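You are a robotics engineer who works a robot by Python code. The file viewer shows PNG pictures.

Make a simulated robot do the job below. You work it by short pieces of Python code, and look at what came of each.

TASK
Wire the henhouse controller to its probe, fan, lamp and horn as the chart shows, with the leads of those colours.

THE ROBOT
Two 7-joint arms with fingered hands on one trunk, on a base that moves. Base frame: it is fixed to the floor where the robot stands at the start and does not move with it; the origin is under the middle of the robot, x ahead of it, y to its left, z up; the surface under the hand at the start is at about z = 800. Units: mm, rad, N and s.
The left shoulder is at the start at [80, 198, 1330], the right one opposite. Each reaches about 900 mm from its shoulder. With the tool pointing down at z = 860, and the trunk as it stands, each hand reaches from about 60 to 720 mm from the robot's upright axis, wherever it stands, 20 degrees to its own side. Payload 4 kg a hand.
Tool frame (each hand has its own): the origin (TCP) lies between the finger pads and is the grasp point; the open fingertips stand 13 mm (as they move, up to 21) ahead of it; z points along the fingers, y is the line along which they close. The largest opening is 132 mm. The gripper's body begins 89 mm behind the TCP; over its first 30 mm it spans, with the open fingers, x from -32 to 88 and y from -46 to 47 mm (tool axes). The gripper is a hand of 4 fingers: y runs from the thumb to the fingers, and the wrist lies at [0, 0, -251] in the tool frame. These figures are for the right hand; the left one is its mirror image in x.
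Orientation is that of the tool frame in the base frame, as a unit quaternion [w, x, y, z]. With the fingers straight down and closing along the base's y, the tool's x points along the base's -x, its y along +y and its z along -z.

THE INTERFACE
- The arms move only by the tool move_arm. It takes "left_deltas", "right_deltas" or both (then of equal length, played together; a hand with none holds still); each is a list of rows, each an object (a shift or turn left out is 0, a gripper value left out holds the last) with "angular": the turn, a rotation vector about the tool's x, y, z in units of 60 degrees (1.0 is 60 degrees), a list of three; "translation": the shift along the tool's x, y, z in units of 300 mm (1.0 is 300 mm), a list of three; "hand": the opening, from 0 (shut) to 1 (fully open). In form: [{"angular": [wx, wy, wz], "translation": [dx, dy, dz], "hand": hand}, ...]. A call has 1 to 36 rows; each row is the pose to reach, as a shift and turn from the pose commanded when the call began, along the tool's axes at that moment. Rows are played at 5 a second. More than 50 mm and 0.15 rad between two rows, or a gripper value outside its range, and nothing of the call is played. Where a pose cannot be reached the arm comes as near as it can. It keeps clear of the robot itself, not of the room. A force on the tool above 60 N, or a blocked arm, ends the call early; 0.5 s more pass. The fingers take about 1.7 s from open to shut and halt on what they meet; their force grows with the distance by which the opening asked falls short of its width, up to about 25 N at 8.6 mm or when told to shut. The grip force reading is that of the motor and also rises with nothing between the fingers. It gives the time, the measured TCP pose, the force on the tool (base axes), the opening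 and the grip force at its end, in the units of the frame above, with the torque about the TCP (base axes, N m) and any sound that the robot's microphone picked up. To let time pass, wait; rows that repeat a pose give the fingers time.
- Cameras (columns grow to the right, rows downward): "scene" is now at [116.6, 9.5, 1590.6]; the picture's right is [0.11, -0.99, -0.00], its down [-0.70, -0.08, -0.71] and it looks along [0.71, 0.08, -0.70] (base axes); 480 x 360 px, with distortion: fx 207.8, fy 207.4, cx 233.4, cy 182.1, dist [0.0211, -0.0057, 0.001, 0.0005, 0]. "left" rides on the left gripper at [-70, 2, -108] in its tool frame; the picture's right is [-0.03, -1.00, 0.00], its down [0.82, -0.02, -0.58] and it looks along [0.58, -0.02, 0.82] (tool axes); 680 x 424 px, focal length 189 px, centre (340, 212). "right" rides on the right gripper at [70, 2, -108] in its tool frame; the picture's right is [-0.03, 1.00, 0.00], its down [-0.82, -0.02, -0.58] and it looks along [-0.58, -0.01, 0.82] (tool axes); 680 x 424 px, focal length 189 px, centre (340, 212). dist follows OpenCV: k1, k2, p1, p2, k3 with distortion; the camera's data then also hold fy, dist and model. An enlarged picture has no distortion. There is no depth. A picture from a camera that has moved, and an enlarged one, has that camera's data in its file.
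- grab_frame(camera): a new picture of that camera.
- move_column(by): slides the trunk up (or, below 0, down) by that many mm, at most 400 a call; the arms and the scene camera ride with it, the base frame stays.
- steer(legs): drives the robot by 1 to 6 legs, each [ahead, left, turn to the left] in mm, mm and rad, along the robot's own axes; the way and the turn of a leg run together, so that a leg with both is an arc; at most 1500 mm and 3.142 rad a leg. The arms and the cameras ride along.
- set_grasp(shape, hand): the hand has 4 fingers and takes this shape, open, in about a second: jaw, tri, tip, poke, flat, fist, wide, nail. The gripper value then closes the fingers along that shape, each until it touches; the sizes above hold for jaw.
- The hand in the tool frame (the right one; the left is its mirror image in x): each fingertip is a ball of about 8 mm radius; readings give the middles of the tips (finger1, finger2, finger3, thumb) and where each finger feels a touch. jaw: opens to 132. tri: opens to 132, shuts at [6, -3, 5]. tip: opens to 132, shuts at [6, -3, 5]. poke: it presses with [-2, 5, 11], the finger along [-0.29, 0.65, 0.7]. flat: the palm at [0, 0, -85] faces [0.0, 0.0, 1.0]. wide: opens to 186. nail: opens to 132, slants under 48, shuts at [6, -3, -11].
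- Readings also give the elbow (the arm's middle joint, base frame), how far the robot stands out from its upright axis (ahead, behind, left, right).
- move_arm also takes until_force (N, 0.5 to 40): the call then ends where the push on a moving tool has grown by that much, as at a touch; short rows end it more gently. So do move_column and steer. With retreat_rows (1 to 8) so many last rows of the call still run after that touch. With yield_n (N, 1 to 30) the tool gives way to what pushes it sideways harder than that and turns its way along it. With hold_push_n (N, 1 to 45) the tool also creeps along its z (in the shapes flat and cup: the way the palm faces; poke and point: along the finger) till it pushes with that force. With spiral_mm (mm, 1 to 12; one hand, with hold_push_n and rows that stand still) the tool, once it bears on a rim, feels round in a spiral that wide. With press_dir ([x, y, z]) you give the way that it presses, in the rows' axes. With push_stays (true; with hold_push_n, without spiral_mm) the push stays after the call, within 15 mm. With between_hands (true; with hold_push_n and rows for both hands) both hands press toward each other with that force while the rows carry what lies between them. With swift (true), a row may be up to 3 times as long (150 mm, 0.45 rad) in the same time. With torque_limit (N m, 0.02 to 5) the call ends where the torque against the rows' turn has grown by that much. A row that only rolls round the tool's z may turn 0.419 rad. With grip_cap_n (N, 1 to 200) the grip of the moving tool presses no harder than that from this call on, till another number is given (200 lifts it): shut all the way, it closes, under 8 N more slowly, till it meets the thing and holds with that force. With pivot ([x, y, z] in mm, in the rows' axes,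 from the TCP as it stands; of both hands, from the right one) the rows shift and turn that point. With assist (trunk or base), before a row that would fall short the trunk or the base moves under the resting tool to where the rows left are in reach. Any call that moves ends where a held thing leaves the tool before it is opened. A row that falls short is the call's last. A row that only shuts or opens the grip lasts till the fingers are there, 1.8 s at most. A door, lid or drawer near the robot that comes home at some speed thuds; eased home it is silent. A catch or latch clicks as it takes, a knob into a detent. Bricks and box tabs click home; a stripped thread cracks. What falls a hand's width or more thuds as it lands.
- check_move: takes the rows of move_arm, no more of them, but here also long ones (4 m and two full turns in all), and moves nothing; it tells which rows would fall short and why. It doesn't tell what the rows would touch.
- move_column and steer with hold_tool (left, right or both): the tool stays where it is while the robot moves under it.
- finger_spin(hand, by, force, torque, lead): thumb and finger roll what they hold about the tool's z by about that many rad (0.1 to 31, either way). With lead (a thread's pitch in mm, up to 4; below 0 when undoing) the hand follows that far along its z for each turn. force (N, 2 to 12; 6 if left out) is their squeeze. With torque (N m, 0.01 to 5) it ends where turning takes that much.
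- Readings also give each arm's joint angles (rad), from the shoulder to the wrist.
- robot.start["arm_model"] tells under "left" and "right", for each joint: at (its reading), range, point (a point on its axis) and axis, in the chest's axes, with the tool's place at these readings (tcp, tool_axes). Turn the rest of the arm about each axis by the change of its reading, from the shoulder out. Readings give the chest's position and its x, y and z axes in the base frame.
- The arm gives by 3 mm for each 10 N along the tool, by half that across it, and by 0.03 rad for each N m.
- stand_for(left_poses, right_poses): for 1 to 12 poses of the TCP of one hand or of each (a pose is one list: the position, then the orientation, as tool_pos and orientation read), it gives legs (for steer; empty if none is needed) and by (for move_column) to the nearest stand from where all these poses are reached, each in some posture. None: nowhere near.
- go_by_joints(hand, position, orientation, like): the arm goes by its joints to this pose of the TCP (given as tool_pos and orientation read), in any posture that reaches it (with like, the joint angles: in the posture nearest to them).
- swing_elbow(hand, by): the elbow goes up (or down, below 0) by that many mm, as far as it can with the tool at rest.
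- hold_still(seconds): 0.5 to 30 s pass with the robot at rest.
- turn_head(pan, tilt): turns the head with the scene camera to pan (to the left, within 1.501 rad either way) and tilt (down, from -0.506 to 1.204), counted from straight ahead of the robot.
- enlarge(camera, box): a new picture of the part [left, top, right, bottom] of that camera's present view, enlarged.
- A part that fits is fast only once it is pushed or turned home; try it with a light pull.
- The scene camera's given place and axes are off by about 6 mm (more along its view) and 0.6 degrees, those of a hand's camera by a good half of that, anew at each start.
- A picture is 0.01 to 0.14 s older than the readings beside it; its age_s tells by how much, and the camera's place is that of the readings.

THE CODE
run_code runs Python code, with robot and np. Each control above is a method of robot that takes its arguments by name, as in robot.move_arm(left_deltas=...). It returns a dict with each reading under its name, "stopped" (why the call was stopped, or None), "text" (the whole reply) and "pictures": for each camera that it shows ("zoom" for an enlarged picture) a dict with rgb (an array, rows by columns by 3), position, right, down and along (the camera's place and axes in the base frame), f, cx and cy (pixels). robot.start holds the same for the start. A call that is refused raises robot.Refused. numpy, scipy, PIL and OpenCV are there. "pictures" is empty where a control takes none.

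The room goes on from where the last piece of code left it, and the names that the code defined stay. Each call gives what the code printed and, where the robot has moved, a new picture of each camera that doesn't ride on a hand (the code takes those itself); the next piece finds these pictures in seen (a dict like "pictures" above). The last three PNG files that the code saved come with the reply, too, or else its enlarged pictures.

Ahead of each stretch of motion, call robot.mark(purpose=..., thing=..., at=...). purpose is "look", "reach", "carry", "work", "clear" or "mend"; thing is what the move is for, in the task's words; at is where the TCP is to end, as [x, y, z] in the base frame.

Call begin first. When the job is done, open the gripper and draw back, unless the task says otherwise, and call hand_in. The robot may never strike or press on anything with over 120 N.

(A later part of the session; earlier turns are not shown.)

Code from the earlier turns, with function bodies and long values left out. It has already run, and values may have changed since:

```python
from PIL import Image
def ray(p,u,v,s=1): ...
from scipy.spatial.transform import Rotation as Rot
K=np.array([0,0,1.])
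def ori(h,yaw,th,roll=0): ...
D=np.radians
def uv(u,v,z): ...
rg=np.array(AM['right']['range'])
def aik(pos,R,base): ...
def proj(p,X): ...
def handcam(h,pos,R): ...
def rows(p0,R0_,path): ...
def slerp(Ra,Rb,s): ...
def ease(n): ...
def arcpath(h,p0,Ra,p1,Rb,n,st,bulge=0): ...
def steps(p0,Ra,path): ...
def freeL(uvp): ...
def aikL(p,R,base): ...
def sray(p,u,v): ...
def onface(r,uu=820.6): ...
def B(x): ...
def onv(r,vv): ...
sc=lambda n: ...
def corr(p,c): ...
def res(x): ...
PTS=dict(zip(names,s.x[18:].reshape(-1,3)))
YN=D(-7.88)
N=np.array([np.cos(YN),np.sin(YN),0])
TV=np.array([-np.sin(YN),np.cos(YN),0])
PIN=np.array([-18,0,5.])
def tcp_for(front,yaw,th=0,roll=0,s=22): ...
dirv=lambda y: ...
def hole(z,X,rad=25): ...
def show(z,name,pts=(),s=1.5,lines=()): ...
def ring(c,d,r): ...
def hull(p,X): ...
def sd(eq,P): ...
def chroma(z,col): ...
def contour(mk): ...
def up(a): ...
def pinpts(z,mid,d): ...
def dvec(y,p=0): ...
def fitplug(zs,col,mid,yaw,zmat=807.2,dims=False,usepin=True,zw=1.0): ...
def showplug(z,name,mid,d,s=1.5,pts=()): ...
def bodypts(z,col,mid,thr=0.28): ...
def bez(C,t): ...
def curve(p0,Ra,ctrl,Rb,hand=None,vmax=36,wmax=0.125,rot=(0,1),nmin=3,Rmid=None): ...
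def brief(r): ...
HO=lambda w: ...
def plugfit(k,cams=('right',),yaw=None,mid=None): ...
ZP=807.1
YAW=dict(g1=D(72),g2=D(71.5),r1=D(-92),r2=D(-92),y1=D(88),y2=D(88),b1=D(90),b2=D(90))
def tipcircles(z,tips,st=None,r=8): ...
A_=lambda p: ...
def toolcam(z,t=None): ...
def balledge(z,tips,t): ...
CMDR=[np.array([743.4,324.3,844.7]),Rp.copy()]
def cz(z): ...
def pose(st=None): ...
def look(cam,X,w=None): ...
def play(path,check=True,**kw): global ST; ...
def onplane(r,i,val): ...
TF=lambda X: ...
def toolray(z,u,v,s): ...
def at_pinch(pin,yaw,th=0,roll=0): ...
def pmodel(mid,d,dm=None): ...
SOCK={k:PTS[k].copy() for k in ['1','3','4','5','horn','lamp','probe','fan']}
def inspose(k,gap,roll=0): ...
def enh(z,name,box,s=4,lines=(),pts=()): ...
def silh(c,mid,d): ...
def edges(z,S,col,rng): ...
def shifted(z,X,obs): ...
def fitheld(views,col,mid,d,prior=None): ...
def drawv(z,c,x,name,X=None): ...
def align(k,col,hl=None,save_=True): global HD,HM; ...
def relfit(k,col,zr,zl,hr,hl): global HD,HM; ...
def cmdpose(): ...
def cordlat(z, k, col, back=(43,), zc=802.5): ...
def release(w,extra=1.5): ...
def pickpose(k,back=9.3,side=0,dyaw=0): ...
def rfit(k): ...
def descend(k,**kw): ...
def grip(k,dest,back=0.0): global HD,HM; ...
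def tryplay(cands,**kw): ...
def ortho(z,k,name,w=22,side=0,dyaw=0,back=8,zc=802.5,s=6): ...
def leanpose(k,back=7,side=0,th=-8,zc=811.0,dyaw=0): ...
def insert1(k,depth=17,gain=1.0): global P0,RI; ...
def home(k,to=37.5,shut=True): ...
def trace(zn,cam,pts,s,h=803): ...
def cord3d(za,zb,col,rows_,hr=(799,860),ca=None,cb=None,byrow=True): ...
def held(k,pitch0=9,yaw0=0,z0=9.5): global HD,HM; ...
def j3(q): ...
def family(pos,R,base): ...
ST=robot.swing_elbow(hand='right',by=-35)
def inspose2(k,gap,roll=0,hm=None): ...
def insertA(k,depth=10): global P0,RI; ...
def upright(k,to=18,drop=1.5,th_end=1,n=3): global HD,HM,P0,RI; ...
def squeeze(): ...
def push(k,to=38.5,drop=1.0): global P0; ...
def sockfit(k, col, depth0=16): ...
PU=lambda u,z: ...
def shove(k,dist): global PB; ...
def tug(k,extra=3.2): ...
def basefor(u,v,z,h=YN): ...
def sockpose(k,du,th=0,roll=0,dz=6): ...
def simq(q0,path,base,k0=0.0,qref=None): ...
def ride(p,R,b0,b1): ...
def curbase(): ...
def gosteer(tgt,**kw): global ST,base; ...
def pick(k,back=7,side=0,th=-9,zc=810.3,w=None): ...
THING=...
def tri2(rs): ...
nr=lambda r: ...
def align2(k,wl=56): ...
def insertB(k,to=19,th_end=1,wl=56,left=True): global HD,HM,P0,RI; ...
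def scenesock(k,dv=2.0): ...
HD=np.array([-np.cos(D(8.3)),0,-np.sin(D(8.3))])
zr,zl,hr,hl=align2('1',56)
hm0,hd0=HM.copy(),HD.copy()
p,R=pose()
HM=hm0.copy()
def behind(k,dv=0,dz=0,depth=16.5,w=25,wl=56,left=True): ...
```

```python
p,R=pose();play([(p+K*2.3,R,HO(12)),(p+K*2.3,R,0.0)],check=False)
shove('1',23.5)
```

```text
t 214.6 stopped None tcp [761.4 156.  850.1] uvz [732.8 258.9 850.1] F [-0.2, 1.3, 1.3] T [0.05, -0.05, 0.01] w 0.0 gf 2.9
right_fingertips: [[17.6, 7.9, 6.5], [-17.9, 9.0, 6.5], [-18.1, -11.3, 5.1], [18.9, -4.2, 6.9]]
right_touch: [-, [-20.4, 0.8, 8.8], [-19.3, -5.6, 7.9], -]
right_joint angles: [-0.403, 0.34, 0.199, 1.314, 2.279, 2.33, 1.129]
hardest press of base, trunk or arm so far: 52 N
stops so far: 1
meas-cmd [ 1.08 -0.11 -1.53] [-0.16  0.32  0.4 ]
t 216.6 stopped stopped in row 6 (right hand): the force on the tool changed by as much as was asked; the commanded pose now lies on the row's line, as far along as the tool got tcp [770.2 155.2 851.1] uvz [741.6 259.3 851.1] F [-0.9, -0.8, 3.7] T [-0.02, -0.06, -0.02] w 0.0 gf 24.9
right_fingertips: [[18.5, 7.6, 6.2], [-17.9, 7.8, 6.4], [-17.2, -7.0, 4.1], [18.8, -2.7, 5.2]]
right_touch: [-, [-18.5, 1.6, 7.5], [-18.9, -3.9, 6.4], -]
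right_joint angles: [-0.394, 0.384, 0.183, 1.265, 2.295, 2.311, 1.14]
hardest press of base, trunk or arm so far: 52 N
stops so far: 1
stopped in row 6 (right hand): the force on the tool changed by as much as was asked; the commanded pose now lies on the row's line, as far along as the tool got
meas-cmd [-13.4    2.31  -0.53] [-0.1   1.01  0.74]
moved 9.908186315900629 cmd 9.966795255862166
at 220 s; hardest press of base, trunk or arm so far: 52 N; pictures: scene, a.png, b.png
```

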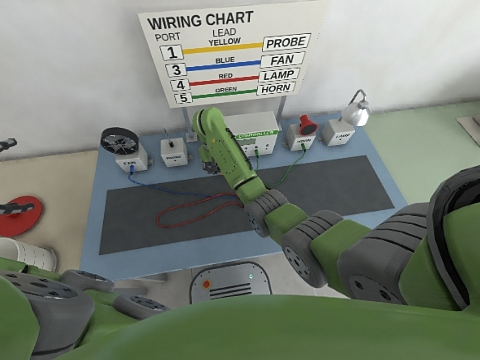

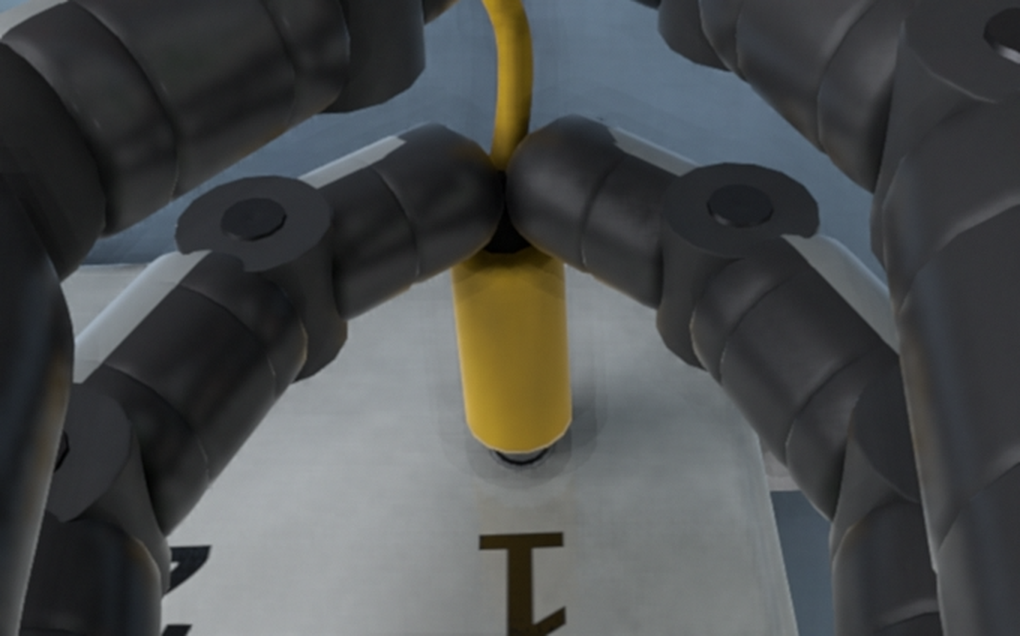

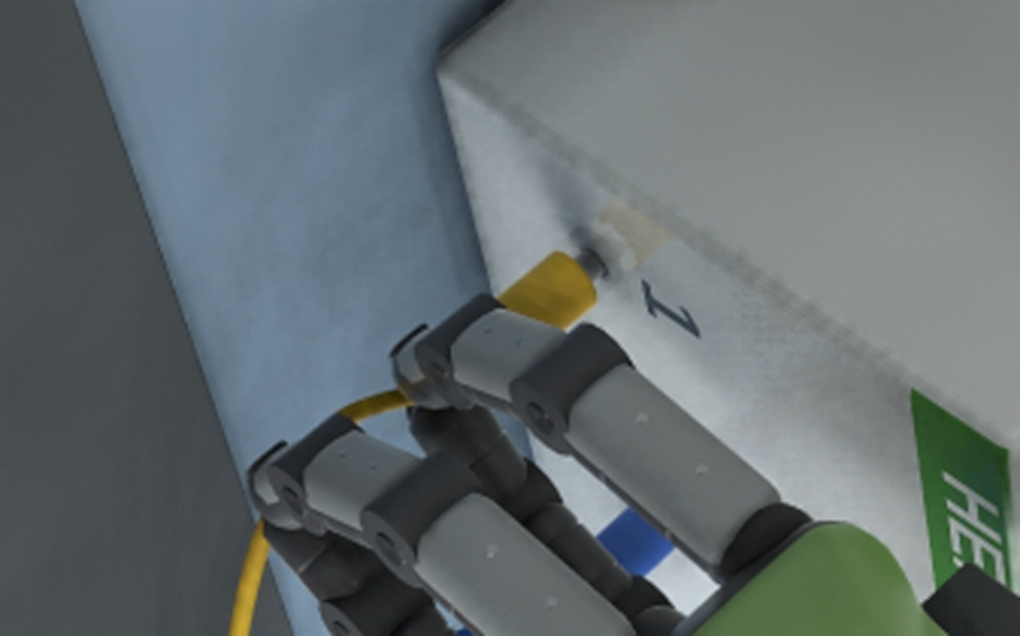

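```python
p,R=pose();p=p-K*2.3
play([(p+N*s_,R,None) for s_ in (1,5,9,12.5,15,15)],until_force=30,check=False)
if ST['stopped']: CMDR[0]=p+N*((cmdpose()-p)@N)
zr=look('right',SOCK['1']-N*20,150);show(zr,'a.png');zl=look('left',SOCK['1']-N*20,56);show(zl,'b.png')
```

```text
t 223.9 stopped None tcp [774.5 153.6 848.2] uvz [746.1 258.3 848.2] F [-26.2, 0.3, 10.9] T [-0.07, -0.09, -0.08] w 0.0 gf 24.6
right_fingertips: [[18.5, 7.6, 6.2], [-17.9, 7.8, 6.4], [-17.5, -8.2, 3.9], [18.8, -2.7, 5.2]]
right_touch: [-, [-18.0, 4.1, 4.9], [-19.0, -4.1, 5.4], -]
right_joint angles: [-0.386, 0.431, 0.155, 1.211, 2.327, 2.274, 1.159]
hardest press of base, trunk or arm so far: 52 N
stops so far: 1
meas-cmd [-10.55   0.91  -1.13] [-0.19  1.36  0.74]
at 227 s; hardest press of base, trunk or arm so far: 52 N; pictures: scene, a.png, b.png
```

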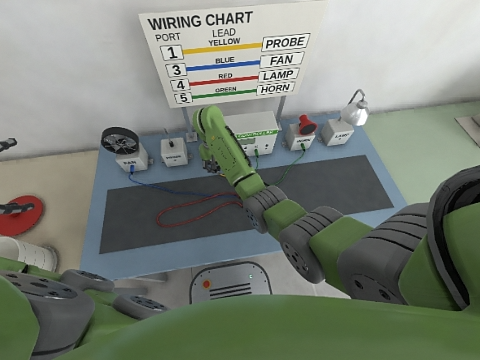

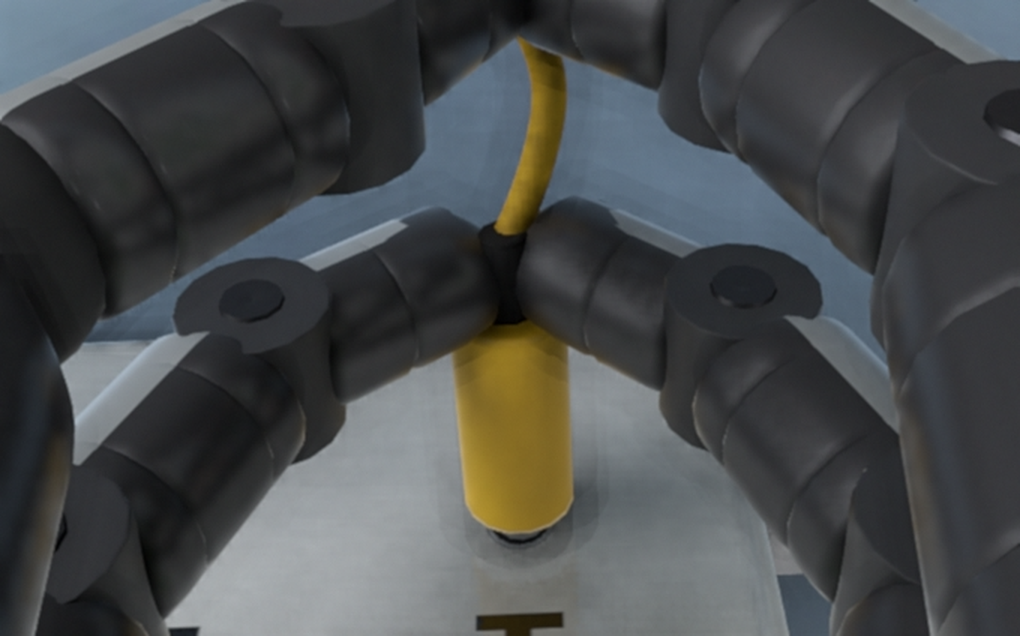

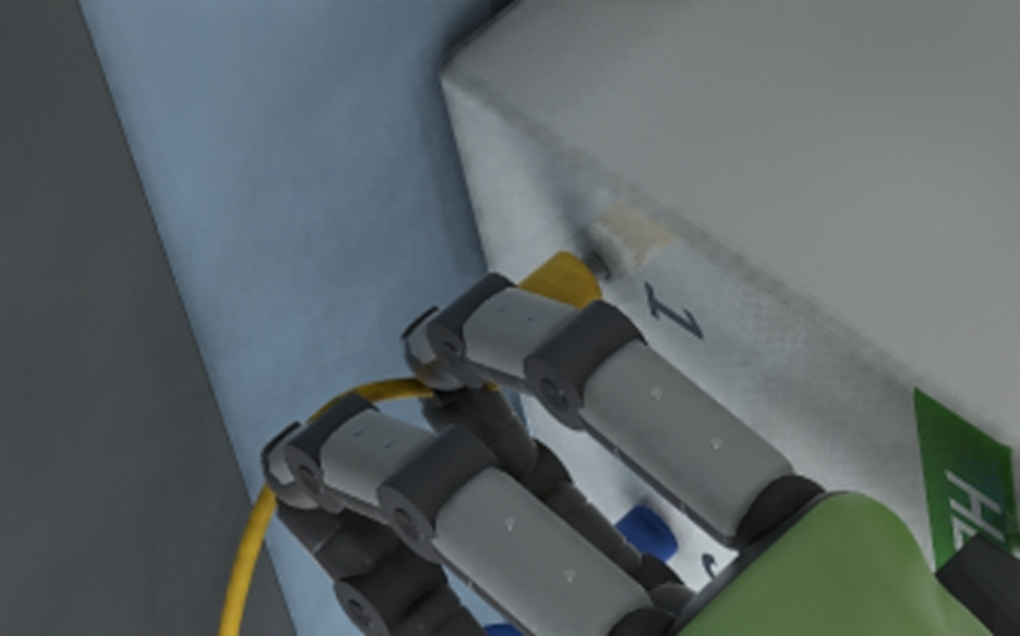

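```python
p,R=pose()
play([(p+K*z_-N*b_,R,None) for z_,b_ in ((1.5,0),(3,.3),(4.3,.5),(4.3,.5))],check=False)
zr=look('right',SOCK['1']-N*20,150);show(zr,'a.png');zl=look('left',SOCK['1']-N*20,56);show(zl,'b.png')
```

```text
t 229.9 stopped None tcp [779.9 153.3 848.5] uvz [751.5 258.8 848.5] F [-13.6, 0.8, 2.3] T [0.0, 0.04, -0.04] w 0.0 gf 25.2
right_fingertips: [[18.5, 7.6, 6.2], [-17.9, 7.8, 6.4], [-17.5, -8.2, 3.9], [18.8, -2.7, 5.2]]
right_touch: [-, [-19.2, 3.4, 4.6], [-19.0, -3.6, 5.1], -]
right_joint angles: [-0.384, 0.436, 0.159, 1.208, 2.321, 2.279, 1.152]
heard: snap
hardest press of base, trunk or arm so far: 52 N
stops so far: 1
meas-cmd [-4.66  0.55 -5.13] [-0.07  1.46  0.63]
at 233 s; hardest press of base, trunk or arm so far: 52 N; pictures: scene, a.png, b.png
```

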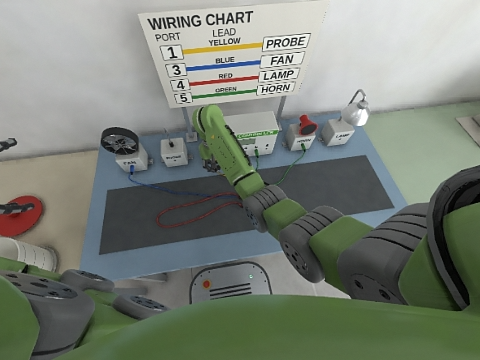

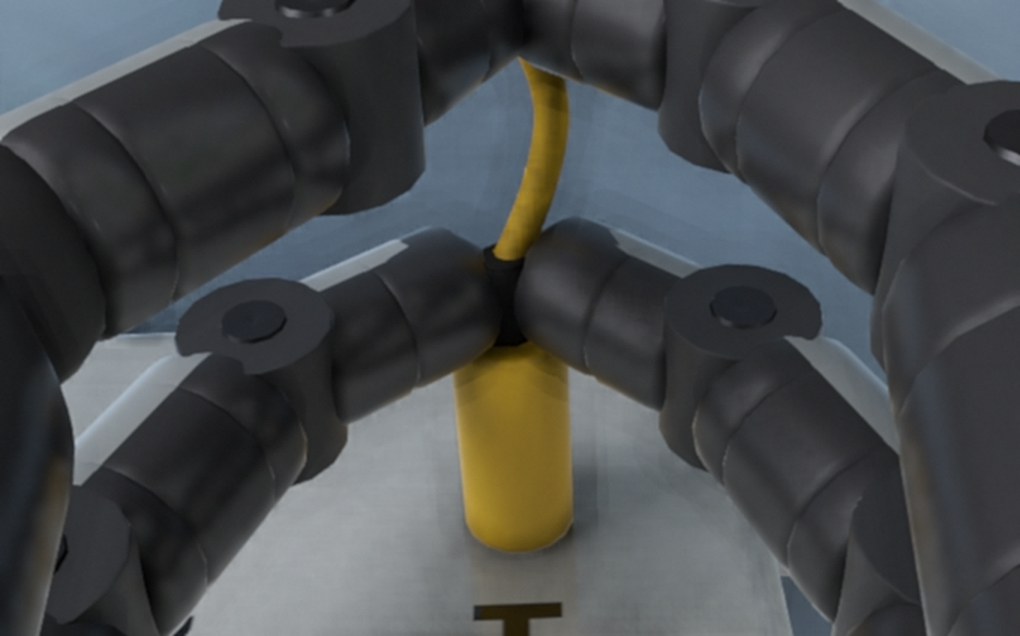

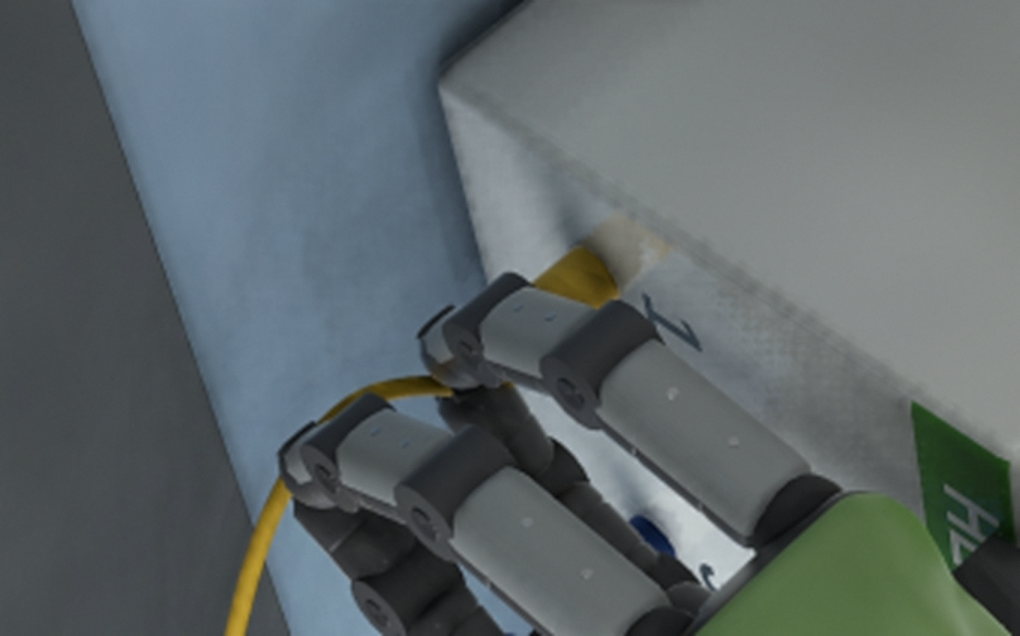

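```python
def tug(k,extra=3.5,dz=None):
    p,R=pose();m=np.array(ST['right_tool_pos']);b=(p-m)@N+extra;dz=(m[2]-p[2])*.8 if dz is None else dz
    play([(p+(K*dz-N*b)*.6,R,None),(p+K*dz-N*b,R,None),(p+K*dz-N*b,R,None)],check=False)
    print('pull N',np.array(ST['right_ft_force'])@N,'moved',(np.array(ST['right_tool_pos'])-m)@N)
    zr=look('right',SOCK[k]-N*20,150);show(zr,'a.png')
tug('1')
z=look('left',uv(600,60,810),150);show(z,'b.png',pts=[PTS[k+'mid'] for k in ('y1','r1','r2')])
z=robot.grab_frame(camera='right')['pictures']['right'];Image.fromarray(np.asarray(z['rgb']).astype(np.uint8)).resize((1360,848),Image.LANCZOS).save('c.png')
```

```text
t 235.7 stopped None tcp [778.4 153.7 848.5] uvz [750.  259.  848.5] F [-0.4, -1.5, 5.5] T [-0.01, -0.08, -0.01] w 0.0 gf 25.1
right_fingertips: [[18.5, 7.6, 6.2], [-17.9, 7.8, 6.4], [-17.5, -8.2, 3.9], [18.8, -2.7, 5.2]]
right_touch: [-, [-18.7, 3.6, 4.8], [-19.7, -3.0, 5.5], -]
right_joint angles: [-0.389, 0.414, 0.168, 1.236, 2.316, 2.279, 1.155]
hardest press of base, trunk or arm so far: 52 N
stops so far: 1
meas-cmd [ 1.95 -0.18 -1.03] [-0.23  0.9   0.52]
pull N -0.19057477507207585 moved -1.540675583991068
at 240 s; hardest press of base, trunk or arm so far: 52 N; pictures: scene, a.png, b.png, c.png
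```

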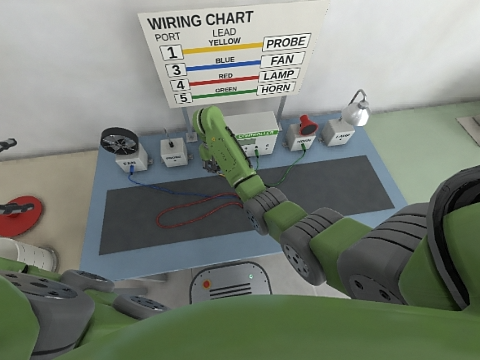

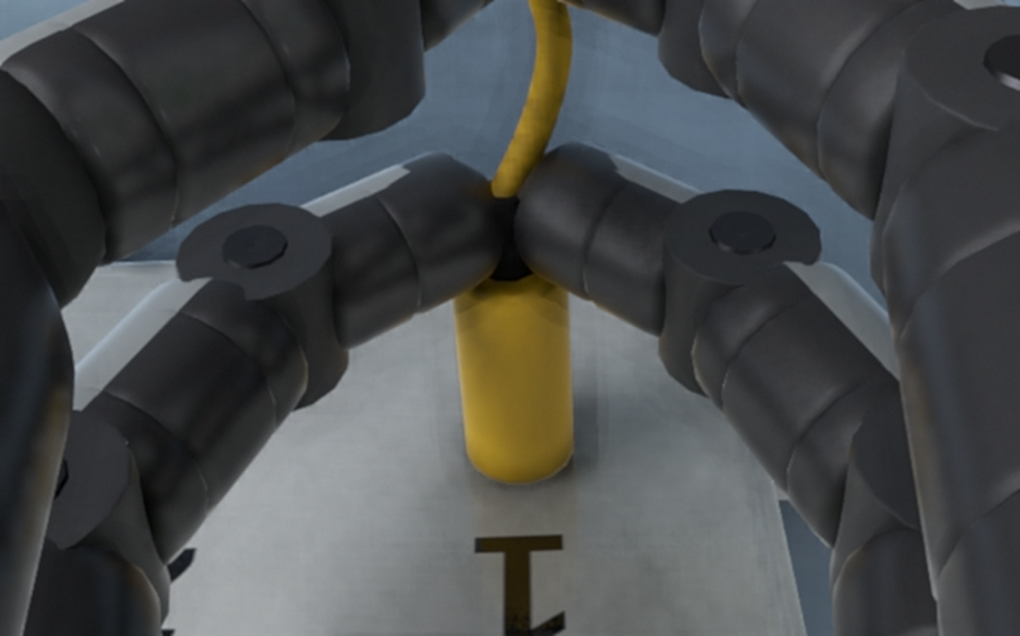

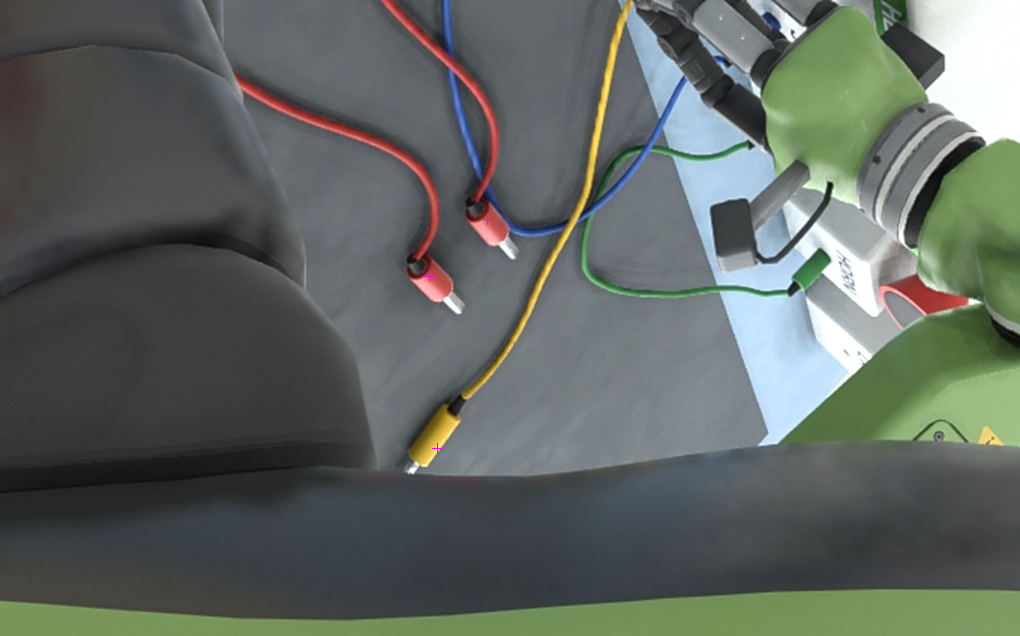

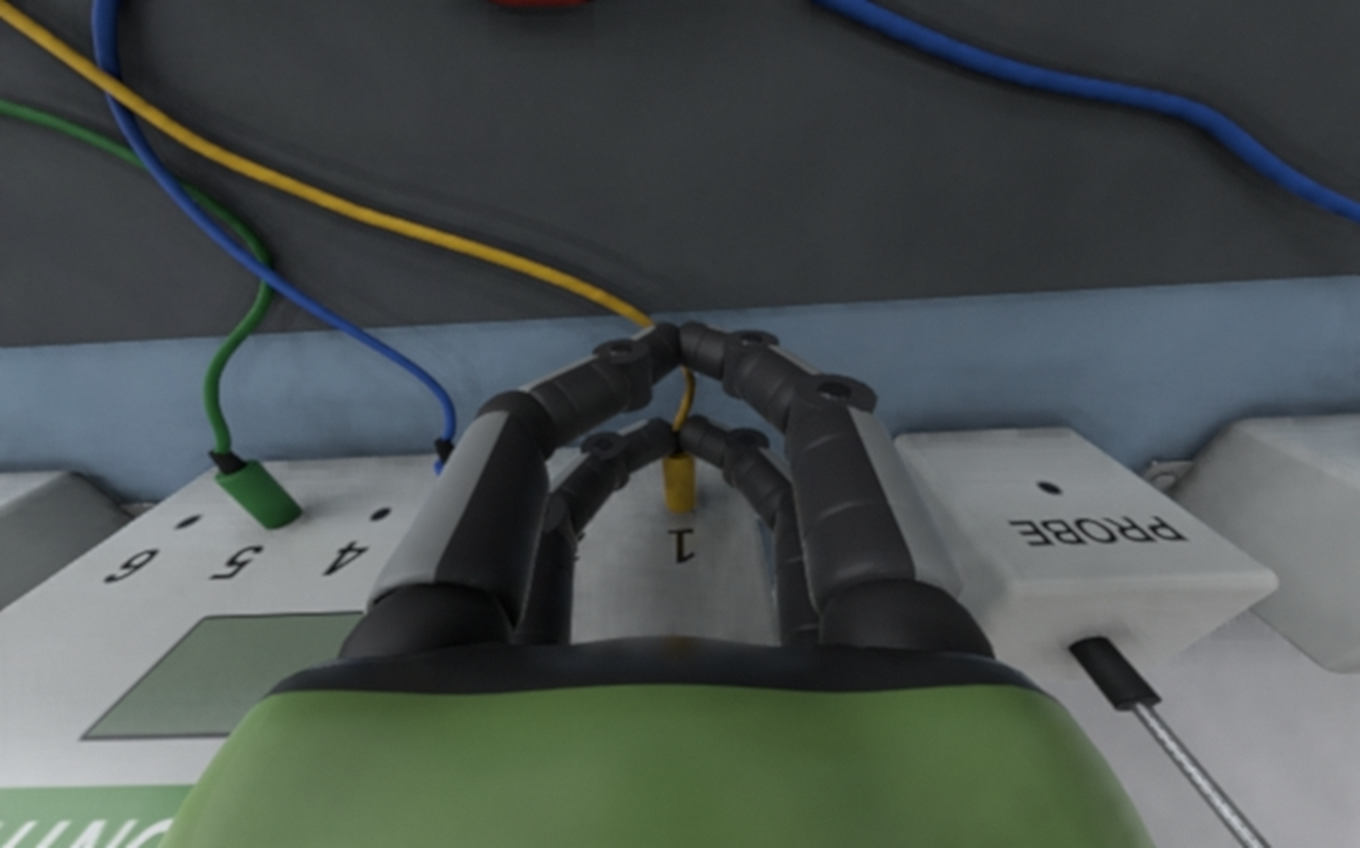

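```python
p,R=pose();m=np.array(ST['right_tool_pos']);play([(p-N*3.5+K*1.5,R,None)]*2,check=False);print('pull N',np.array(ST['right_ft_force'])@N,'moved',(np.array(ST['right_tool_pos'])-m)@N)
zr=look('right',SOCK['1']-N*20,150);show(zr,'a.png')
def onz(z,px,zz=809):
    o,d=nr(ray(cz(z),*px));return o+d*(zz-o[2])/d[2]
zl=look('left',uv(600,60,810),150)
a=onz(zl,np.array([451,412])/1.5);b=onz(zl,np.array([419,459])/1.5);print(B(a),B(b),np.linalg.norm(a-b),np.degrees(np.arctan2(*(b-a)[[1,0]])-YN))
print(B(onz(zl,np.array([430,279])/1.5)),B(PTS['r1mid']),B(onz(zl,np.array([488,222])/1.5)),B(PTS['r2mid']))
zl=look('left',(a+b)/2,60);show(zl,'b.png',pts=[a,b])
```

```text
t 242.3 stopped None tcp [777.2 153.2 849.3] uvz [748.9 258.3 849.3] F [6.1, -3.0, 1.6] T [-0.05, -0.03, -0.02] w 0.0 gf 25.1
right_fingertips: [[18.5, 7.6, 6.2], [-17.9, 7.8, 6.4], [-17.5, -8.2, 3.9], [18.8, -2.7, 5.2]]
right_touch: [-, [-19.4, 3.3, 5.4], [-19.4, -3.2, 5.0], -]
right_joint angles: [-0.391, 0.401, 0.176, 1.248, 2.307, 2.29, 1.148]
hardest press of base, trunk or arm so far: 52 N
stops so far: 1
meas-cmd [ 4.22 -1.16 -1.73] [-0.12  0.78  0.51]
pull N 6.453696372472659 moved -1.1201194637859768
[545.7  31.  809. ] [518.1  16.9 809. ] 30.966511902546753 -152.91569612844
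[575.4 151.  809. ] [577.5 150.6 807.4] [614.9 155.2 809. ] [617.2 154.7 807.4]
at 246 s; hardest press of base, trunk or arm so far: 52 N; pictures: scene, a.png, b.png
```

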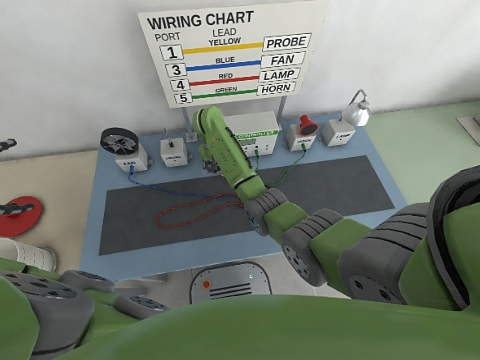

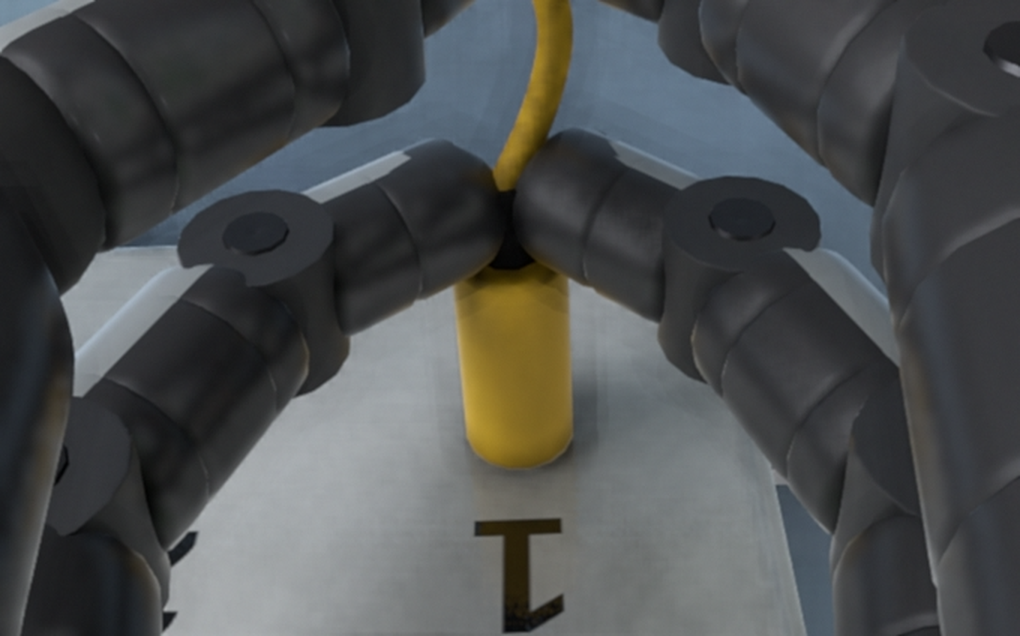

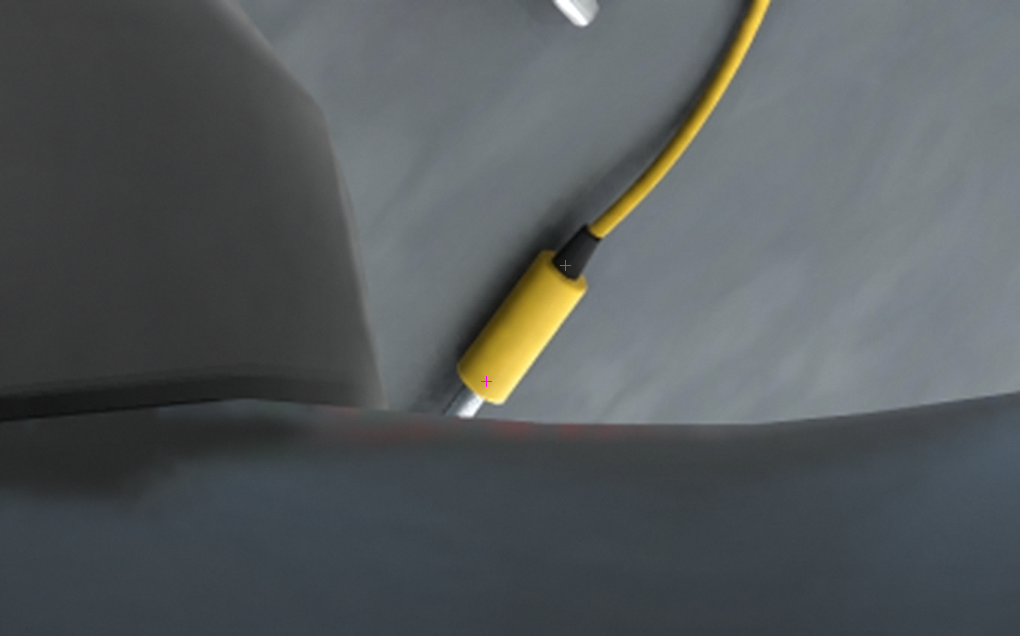

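```python
x=fitplug([zl],'y',(a+b)/2,np.arctan2(*(b-a)[[1,0]]),zmat=ZP,zw=5);print(B(x[:3]),np.degrees(x[3]-YN));showplug(zl,'b.png',x[:3],dvec(x[3]))
PTS['y1mid']=x[:3]+uv(2,0,0);YAW['y1']=x[3]
base=curbase();pb,Rb=leanpose('y1',th=-9);ph=pb+K*36;p,R=pose();W_=HO(26)
def curveyaw(p0,R0,ctrl,y0,y1,th0,th1,thm=0,hand=None,vmax=36,wmax=0.135,rot=(0,1),Rend=None):
    C=[p0]+list(ctrl);T=np.linspace(0,1,400);P=np.array([bez(C,t) for t in T])
    w=np.clip((T-rot[0])/(rot[1]-rot[0]),0,1);w=w*w*(3-2*w)*.5+w*.5
    E0=ori('right',y0,th0).T@R0;E1=np.eye(3) if Rend is None else ori('right',y1,th1).T@Rend
    RR=lambda s: ori('right',y0+(y1-y0)*s,(1-s)*(1-2*s)*th0+4*s*(1-s)*thm+s*(2*s-1)*th1)@slerp(E0,E1,s)
    c=np.r_[0,np.cumsum(np.maximum(np.linalg.norm(np.diff(P,axis=0),axis=1)/vmax,np.diff(w)*abs(y1-y0)/wmax)+1e-9)]
    n=int(np.ceil(c[-1]*1.1));t=np.arange(1,n+1)/n;e=0.7*t+0.3*(3*t*t-2*t**3);ts=np.interp(e*c[-1],c,T)
    return [(bez(C,t),RR(np.interp(t,T,w)),hand) for t in ts]
yE=YN+(YAW['y1']-YN)%(2*np.pi);p1=p+N*3
path=[(p1,R,W_)]+curveyaw(p1,R,[p1-N*15+K*65,p1-N*110+K*40-TV*80,ph+K*50+uv(30,40,0),ph],YN,yE,0,D(-9),0,hand=W_,rot=(.08,1))
Q=simq(ST['right_joint angles'],path+[(pb,Rb,0)],base);print(len(path),steps(p,R,path))
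for (a_,Rr,_),q in list(zip(path+[(pb,Rb,0)],Q))[::3]+[((pb,Rb,0),Q[-1])]: print(B(a_),q,j3(q)[0],np.minimum(q-rg[:,0],rg[:,1]-q).min().round(2))
print(robot.check_move(right_deltas=rows(p,R,path[:36]))['text'])
```

```text
[530.6  19.9 807.1] -158.049572511855
31 (np.float64(21.04320880782951), 0.13855711746595437)
[747.5 258.9 851. ] [-0.39  0.38  0.18  1.27  2.3   2.29  1.14] [ 137. -173. -156.] 0.56
[726.4 246.6 881.5] [-0.38  0.25  0.33  1.37  2.16  2.49  0.78] [ 118. -182. -162.] 0.37
[706.1 229.  890.5] [-0.36  0.12  0.46  1.42  2.1   2.58  0.35] [  97. -191. -167.] 0.28
[684.8 207.5 894.7] [-0.32 -0.03  0.61  1.44  2.07  2.63 -0.1 ] [  74. -199. -168.] 0.23
[663.2 183.2 896.1] [-0.28 -0.18  0.76  1.43  2.06  2.65 -0.56] [  49. -206. -165.] 0.21
[642.  157.1 895.5] [-0.23 -0.34  0.91  1.41  2.07  2.63 -1.  ] [  24. -210. -158.] 0.24
[621.7 129.8 893.3] [-0.18 -0.49  1.02  1.43  2.1   2.56 -1.41] [   1. -212. -148.] 0.31
[602.9 102.5 889.2] [-0.12 -0.64  1.08  1.49  2.17  2.44 -1.79] [ -20. -210. -135.] 0.42
[585.6  76.  882.8] [-0.03 -0.76  1.09  1.57  2.28  2.3  -2.16] [ -37. -201. -121.] 0.39
[569.9  51.2 872.7] [ 0.1  -0.86  1.08  1.63  2.41  2.16 -2.52] [ -47. -185. -110.] 0.3
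[554.9  28.9 854.8] [ 0.25 -0.91  1.05  1.64  2.55  2.04 -2.88] [ -49. -164. -103.] 0.12
[554.9  28.9 818.8] [ 0.25 -0.86  0.96  1.6   2.62  1.92 -2.82] [ -44. -166. -110.] 0.18
right hand would fall short: row 27, 28, 29, 30, 31 (row 27: joint 7 at its end (1 is at the shoulder); short by 1.0 mm and 0.419 rad; another posture of the arm reaches the last pose; with assist the robot looks for a place from which the rows are in reach)
right fingertips at the last pose, as now bent (base frame): [[572.0, -47.0, 851.0], [537.0, -56.0, 846.0], [533.0, -41.0, 848.0], [570.0, -37.0, 852.0]]
at 249 s; hardest press of base, trunk or arm so far: 52 N; pictures: scene, b.png
```

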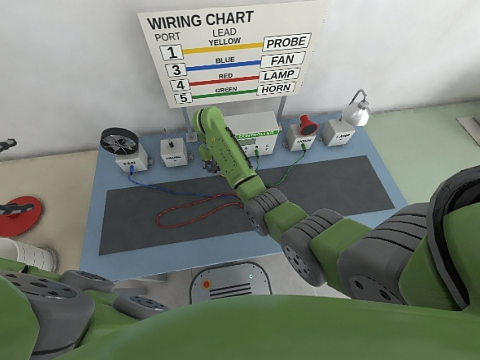

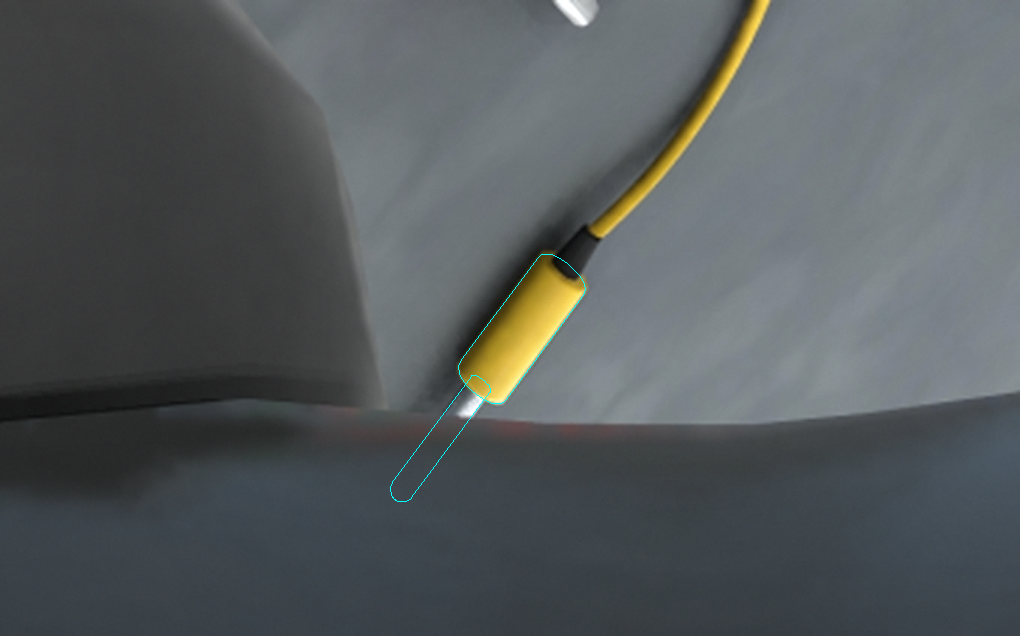

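```python
print([l for l in ST['text'].split('\n') if 'allow' in l]);print(robot.start['arm_model']['right']['range'])
for n in (24,25,26,27,28,31):
    t=robot.check_move(right_deltas=rows(p,R,path[:n]))['text'].split('\n')[0];print(n,Q[n-1],t[:200])
print(robot.stand_for(right_poses=[list(pb)+list(Rot.from_matrix(Rb).as_quat()[[3,0,1,2]])])['text'])
```

```text
["right joints allow a turn about the tool's z of: [1.745, -4.189]"]
[[-1.8675, 1.8675], [-1.15192, 2.16421], [-0.45379, 1.65806], [0.03491, 2.56563], [-2.86234, 2.86234], [-2.86234, 2.86234], [-3.00197, 3.00197]]
24 [-0.06 -0.72  1.09  1.54  2.24  2.35 -2.04] every row is in reach
25 [-0.03 -0.76  1.09  1.57  2.28  2.3  -2.16] every row is in reach
26 [ 0.01 -0.8   1.09  1.6   2.32  2.25 -2.28] every row is in reach
27 [ 0.05 -0.83  1.09  1.62  2.37  2.21 -2.4 ] right hand would fall short: row 27 (row 27: joint 7 at its end (1 is at the shoulder); short by 1.0 mm and 0.419 rad; another posture of the arm reaches the last pose; with assist the robot looks for
28 [ 0.1  -0.86  1.08  1.63  2.41  2.16 -2.52] right hand would fall short: row 27, 28 (row 27: joint 7 at its end (1 is at the shoulder); short by 1.0 mm and 0.419 rad; another posture of the arm reaches the last pose; with assist the robot looks
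31 [ 0.25 -0.91  1.05  1.64  2.55  2.04 -2.88] right hand would fall short: row 27, 28, 29, 30, 31 (row 27: joint 7 at its end (1 is at the shoulder); short by 1.0 mm and 0.419 rad; another posture of the arm reaches the last pose; with assist the
legs: []
by: 0.0
at 253 s; hardest press of base, trunk or arm so far: 52 N; pictures: scene
```

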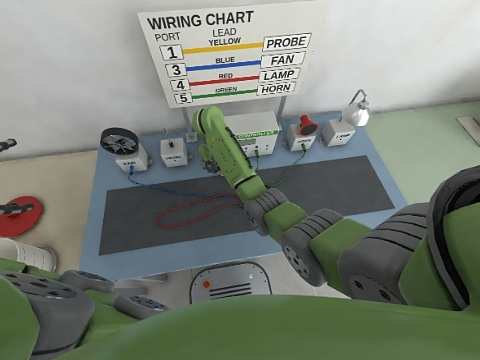

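```python
_rows0=rows
def rows(p,R,path):
    rw=_rows0(p,R,path);prev=np.zeros(3)
    for r in rw:
        v=np.array(r['angular'])*np.pi/3;n=np.linalg.norm(v)
        if n>1e-6:
            v2=v*(1-2*np.pi/n)
            if np.linalg.norm(v2-prev)<np.linalg.norm(v-prev): v=v2
        r['angular']=(v*3/np.pi).tolist();prev=v
    return rw
print(robot.check_move(right_deltas=rows(p,R,path+[(pb,Rb,None)]))['text'])
```

```text
right hand would fall short: row 29 (row 29: the arm would meet the robot's body; short by 5.0 mm and 0.052 rad; another posture of the arm reaches the last pose; with assist the robot looks for a place from which the rows are in reach)
right fingertips at the last pose, as now bent (base frame): [[571.0, -47.0, 815.0], [536.0, -56.0, 810.0], [532.0, -40.0, 812.0], [569.0, -37.0, 816.0]]
at 256 s; hardest press of base, trunk or arm so far: 52 N; pictures: scene
```

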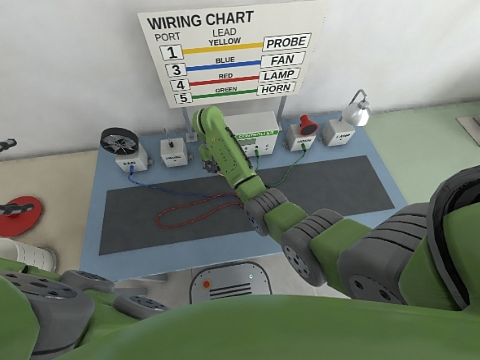

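```python
for n in (27,28,29,30,31,32): print(n,[x.tolist() for x in j3(Q[n-1])])
for th,hz,hh in ((-5,36,35),(-5,30,25),(-3,30,25)):
    pb,Rb=leanpose('y1',th=th);ph=pb+K*hz
    path=[(p1,R,W_)]+curveyaw(p1,R,[p1-N*15+K*65,p1-N*100+K*35-TV*90,ph+K*hh+uv(45,20,0),ph],YN,yE,0,D(th),D(2),hand=W_,rot=(.08,1))
    Q=simq(ST['right_joint angles'],path+[(pb,Rb,0)],base)
    print(th,hz,len(path),Q[-2],Q[-1],[x.tolist() for x in j3(Q[-2])],np.minimum(Q-rg[:,0],rg[:,1]-Q).min().round(2),robot.check_move(right_deltas=rows(p,R,path+[(pb,Rb,None)]))['text'].split('\n')[0][:160])
```

```text
27 [[-45.0, -191.0, -113.0], [33.0, -195.0, -267.0], [334.0, -211.0, -210.0]]
28 [[-47.0, -185.0, -110.0], [25.0, -192.0, -266.0], [326.0, -222.0, -214.0]]
29 [[-49.0, -178.0, -107.0], [18.0, -188.0, -265.0], [319.0, -233.0, -219.0]]
30 [[-50.0, -171.0, -105.0], [13.0, -184.0, -264.0], [312.0, -245.0, -226.0]]
31 [[-49.0, -164.0, -103.0], [9.0, -179.0, -264.0], [305.0, -256.0, -234.0]]
32 [[-44.0, -166.0, -110.0], [7.0, -179.0, -273.0], [305.0, -256.0, -270.0]]
-5 36 31 [ 0.21 -0.87  1.08  1.58  2.45  2.13 -2.89] [ 0.21 -0.82  0.98  1.55  2.53  2.01 -2.83] [[-47.0, -171.0, -108.0], [23.0, -185.0, -265.0], [321.0, -249.0, -233.0]] 0.11 every row is in reach
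-5 30 31 [ 0.21 -0.85  1.04  1.59  2.46  2.12 -2.89] [ 0.21 -0.8   0.95  1.56  2.52  2.02 -2.83] [[-44.0, -171.0, -111.0], [22.0, -185.0, -269.0], [321.0, -249.0, -239.0]] 0.11 every row is in reach
-3 30 31 [ 0.19 -0.84  1.07  1.55  2.42  2.16 -2.89] [ 0.19 -0.79  0.98  1.52  2.48  2.05 -2.83] [[-43.0, -174.0, -112.0], [29.0, -188.0, -267.0], [330.0, -246.0, -239.0]] 0.11 every row is in reach
at 260 s; hardest press of base, trunk or arm so far: 52 N; pictures: scene
```

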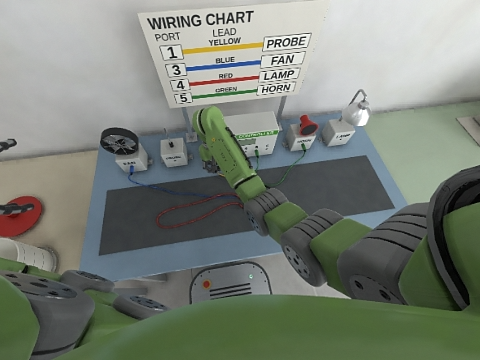

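```python
pb,Rb=leanpose('y1',th=-5);ph=pb+K*30
path=[(p1,R,W_)]+curveyaw(p1,R,[p1-N*15+K*65,p1-N*100+K*35-TV*90,ph+K*25+uv(45,20,0),ph],YN,yE,0,D(-5),D(2),hand=W_,rot=(.08,1))
robot.mark(purpose='reach',thing=THING['y1'],at=ph.tolist())
play(path);print(j3(ST['right_joint angles']))
z=rfit('y1');ortho(z,'y1','b.png',w=26,back=7)
```

```text
t 267.9 stopped stopped in row 30 (right hand): the arm was blocked (arm near the robot's body); the commanded pose is now the measured one tcp [573.3 -36.1 856.6] uvz [572.8  42.8 856.6] F [0.6, -0.4, -0.8] T [-0.02, 0.01, 0.03] w 26.5 gf 0.0
right_fingertips: [[17.6, 21.1, 5.4], [-17.5, 21.0, 5.5], [-17.9, -22.2, 5.5], [18.9, -21.0, 5.7]]
right_joint angles: [0.108, -0.773, 1.093, 1.503, 2.36, 2.236, -2.594]
hardest press of base, trunk or arm so far: 52 N
stops so far: 2
stopped in row 30 (right hand): the arm was blocked (arm near the robot's body); the commanded pose is now the measured one
meas-cmd [19.21 11.21  9.05] [-0.49 -2.63 15.21]
(array([ -38., -185., -120.]), array([  49., -194., -268.]), array([ 352., -227., -227.]))
y1 [523.15 -69.79 805.7 ] moved [ -7.17 -16.53  -1.4 ] yaw -151.1785524704061
cord [(32, [8.0]), (38, [11.0]), (45, [13.0]), (52, [])]
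at 268 s; hardest press of base, trunk or arm so far: 52 N; pictures: scene, a.png, b.png
```

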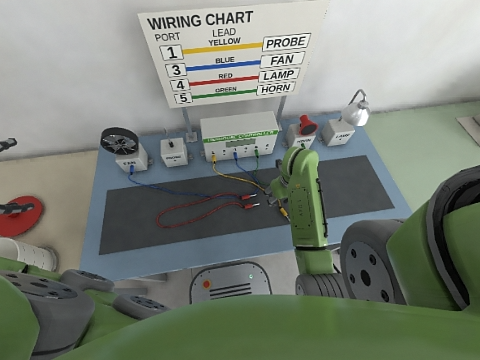

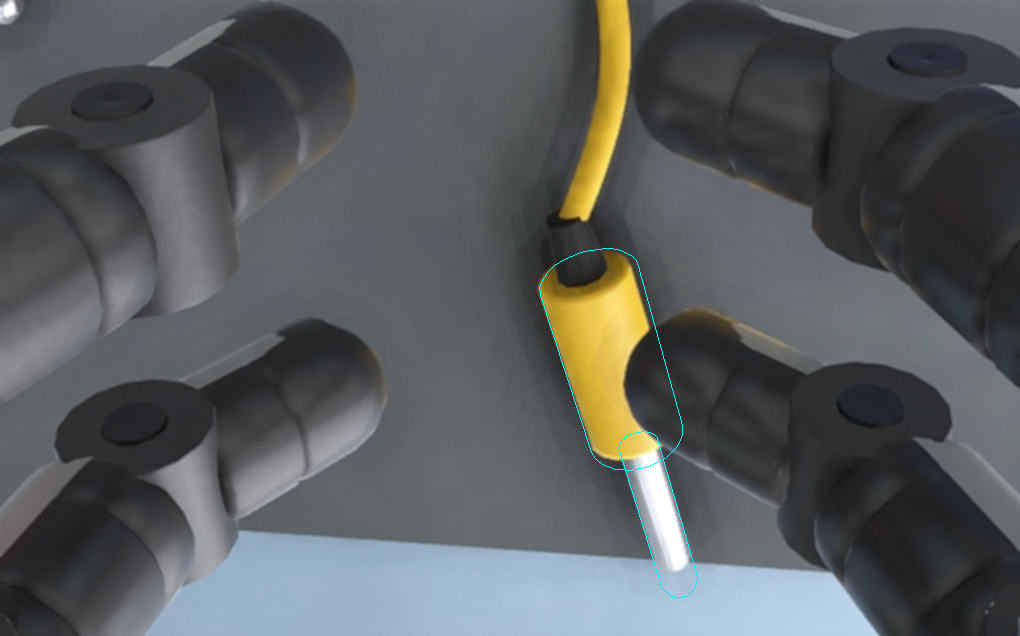

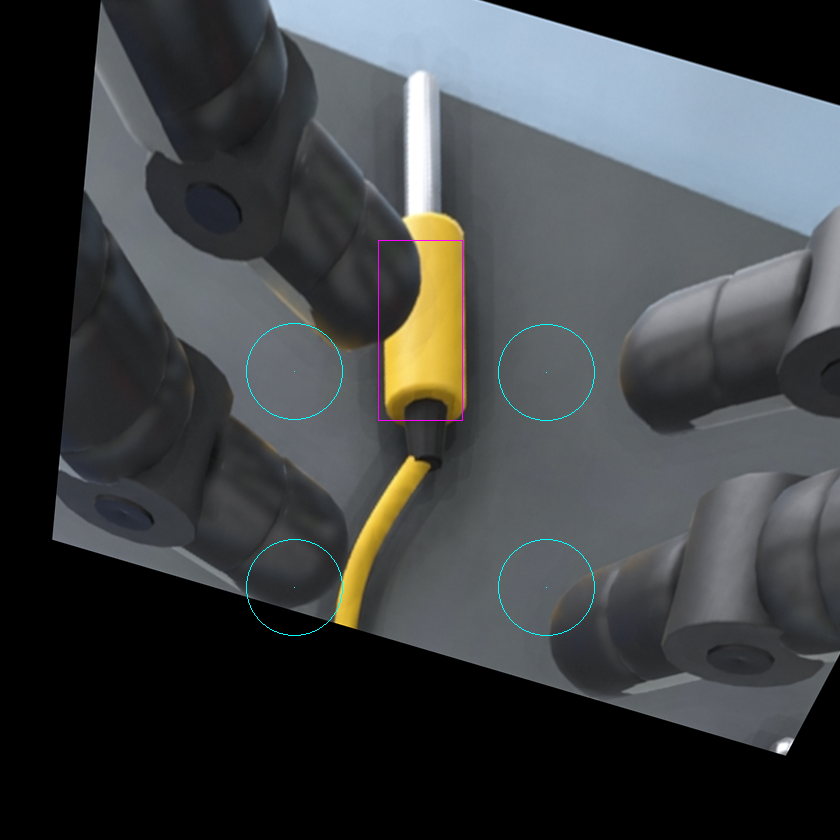

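```python
CMDR[1]=pose(ST)[1];CMDR[0]=cmdpose();print(B(CMDR[0]));base=curbase();print(base)
PTS['y1mid']=uv(532.6,19.9,807);YAW['y1']=YN+D(202)
z=rfit('y1');z=rfit('y1');print(B(PTS['y1mid']),np.degrees(YAW['y1']-YN)%360)
p,R=pose()
for th in (-5,0,-9):
  for c1 in (15,0):
    pb,Rb=leanpose('y1',th=th,zc=811.3)
    pa=curve(p,R,[pb+K*c1+K*8,pb],Rb,vmax=12,rot=(0,.7));Q=simq(ST['right_joint angles'],pa,base)
    print(th,c1,Q[-1],[x.tolist() for x in j3(Q[-1])],robot.check_move(right_deltas=rows(p,R,pa))['text'].split('\n')[0][:200])
zs=look('scene',uv(520,20,950),150);show(zs,'b.png',s=2)
```

```text
[572.4  45.3 857.8]
(np.float64(246.1), np.float64(237.0), np.float64(-0.13945048115981654), np.float64(1336.8))
y1 [520.65 -33.44 805.7 ] moved [-9.65 19.87 -1.3 ] yaw 193.67064593143513
cord [(32, [20.5]), (38, [24.0]), (45, [27.5]), (52, [])]
y1 [554.54 -31.64 805.7 ] moved [33.89  1.8   0.  ] yaw 160.31231501305862
cord [(32, []), (38, []), (45, []), (52, [])]
[553.6  44.7 805.7] 168.19231501305862
-5 15 [ 0.1  -0.7   0.9   1.55  2.45  2.04 -2.15] [[-28.0, -187.0, -129.0], [40.0, -194.0, -286.0], [345.0, -224.0, -269.0]] every row is in reach
-5 0 [ 0.1  -0.7   0.9   1.54  2.45  2.04 -2.15] [[-28.0, -187.0, -129.0], [40.0, -194.0, -286.0], [345.0, -224.0, -269.0]] every row is in reach
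0 15 [ 0.11 -0.64  0.94  1.44  2.39  2.16 -2.22] [[-21.0, -187.0, -134.0], [62.0, -196.0, -284.0], [367.0, -228.0, -269.0]] every row is in reach
0 0 [ 0.11 -0.65  0.94  1.44  2.39  2.16 -2.22] [[-21.0, -187.0, -134.0], [62.0, -196.0, -284.0], [367.0, -228.0, -269.0]] every row is in reach
-9 15 [ 0.09 -0.74  0.86  1.62  2.5   1.94 -2.09] [[-33.0, -187.0, -124.0], [22.0, -192.0, -287.0], [328.0, -220.0, -269.0]] every row is in reach
-9 0 [ 0.09 -0.74  0.86  1.62  2.5   1.94 -2.09] [[-34.0, -187.0, -124.0], [22.0, -192.0, -286.0], [328.0, -220.0, -269.0]] every row is in reach
at 268 s; hardest press of base, trunk or arm so far: 52 N; pictures: scene, a.png, b.png
```

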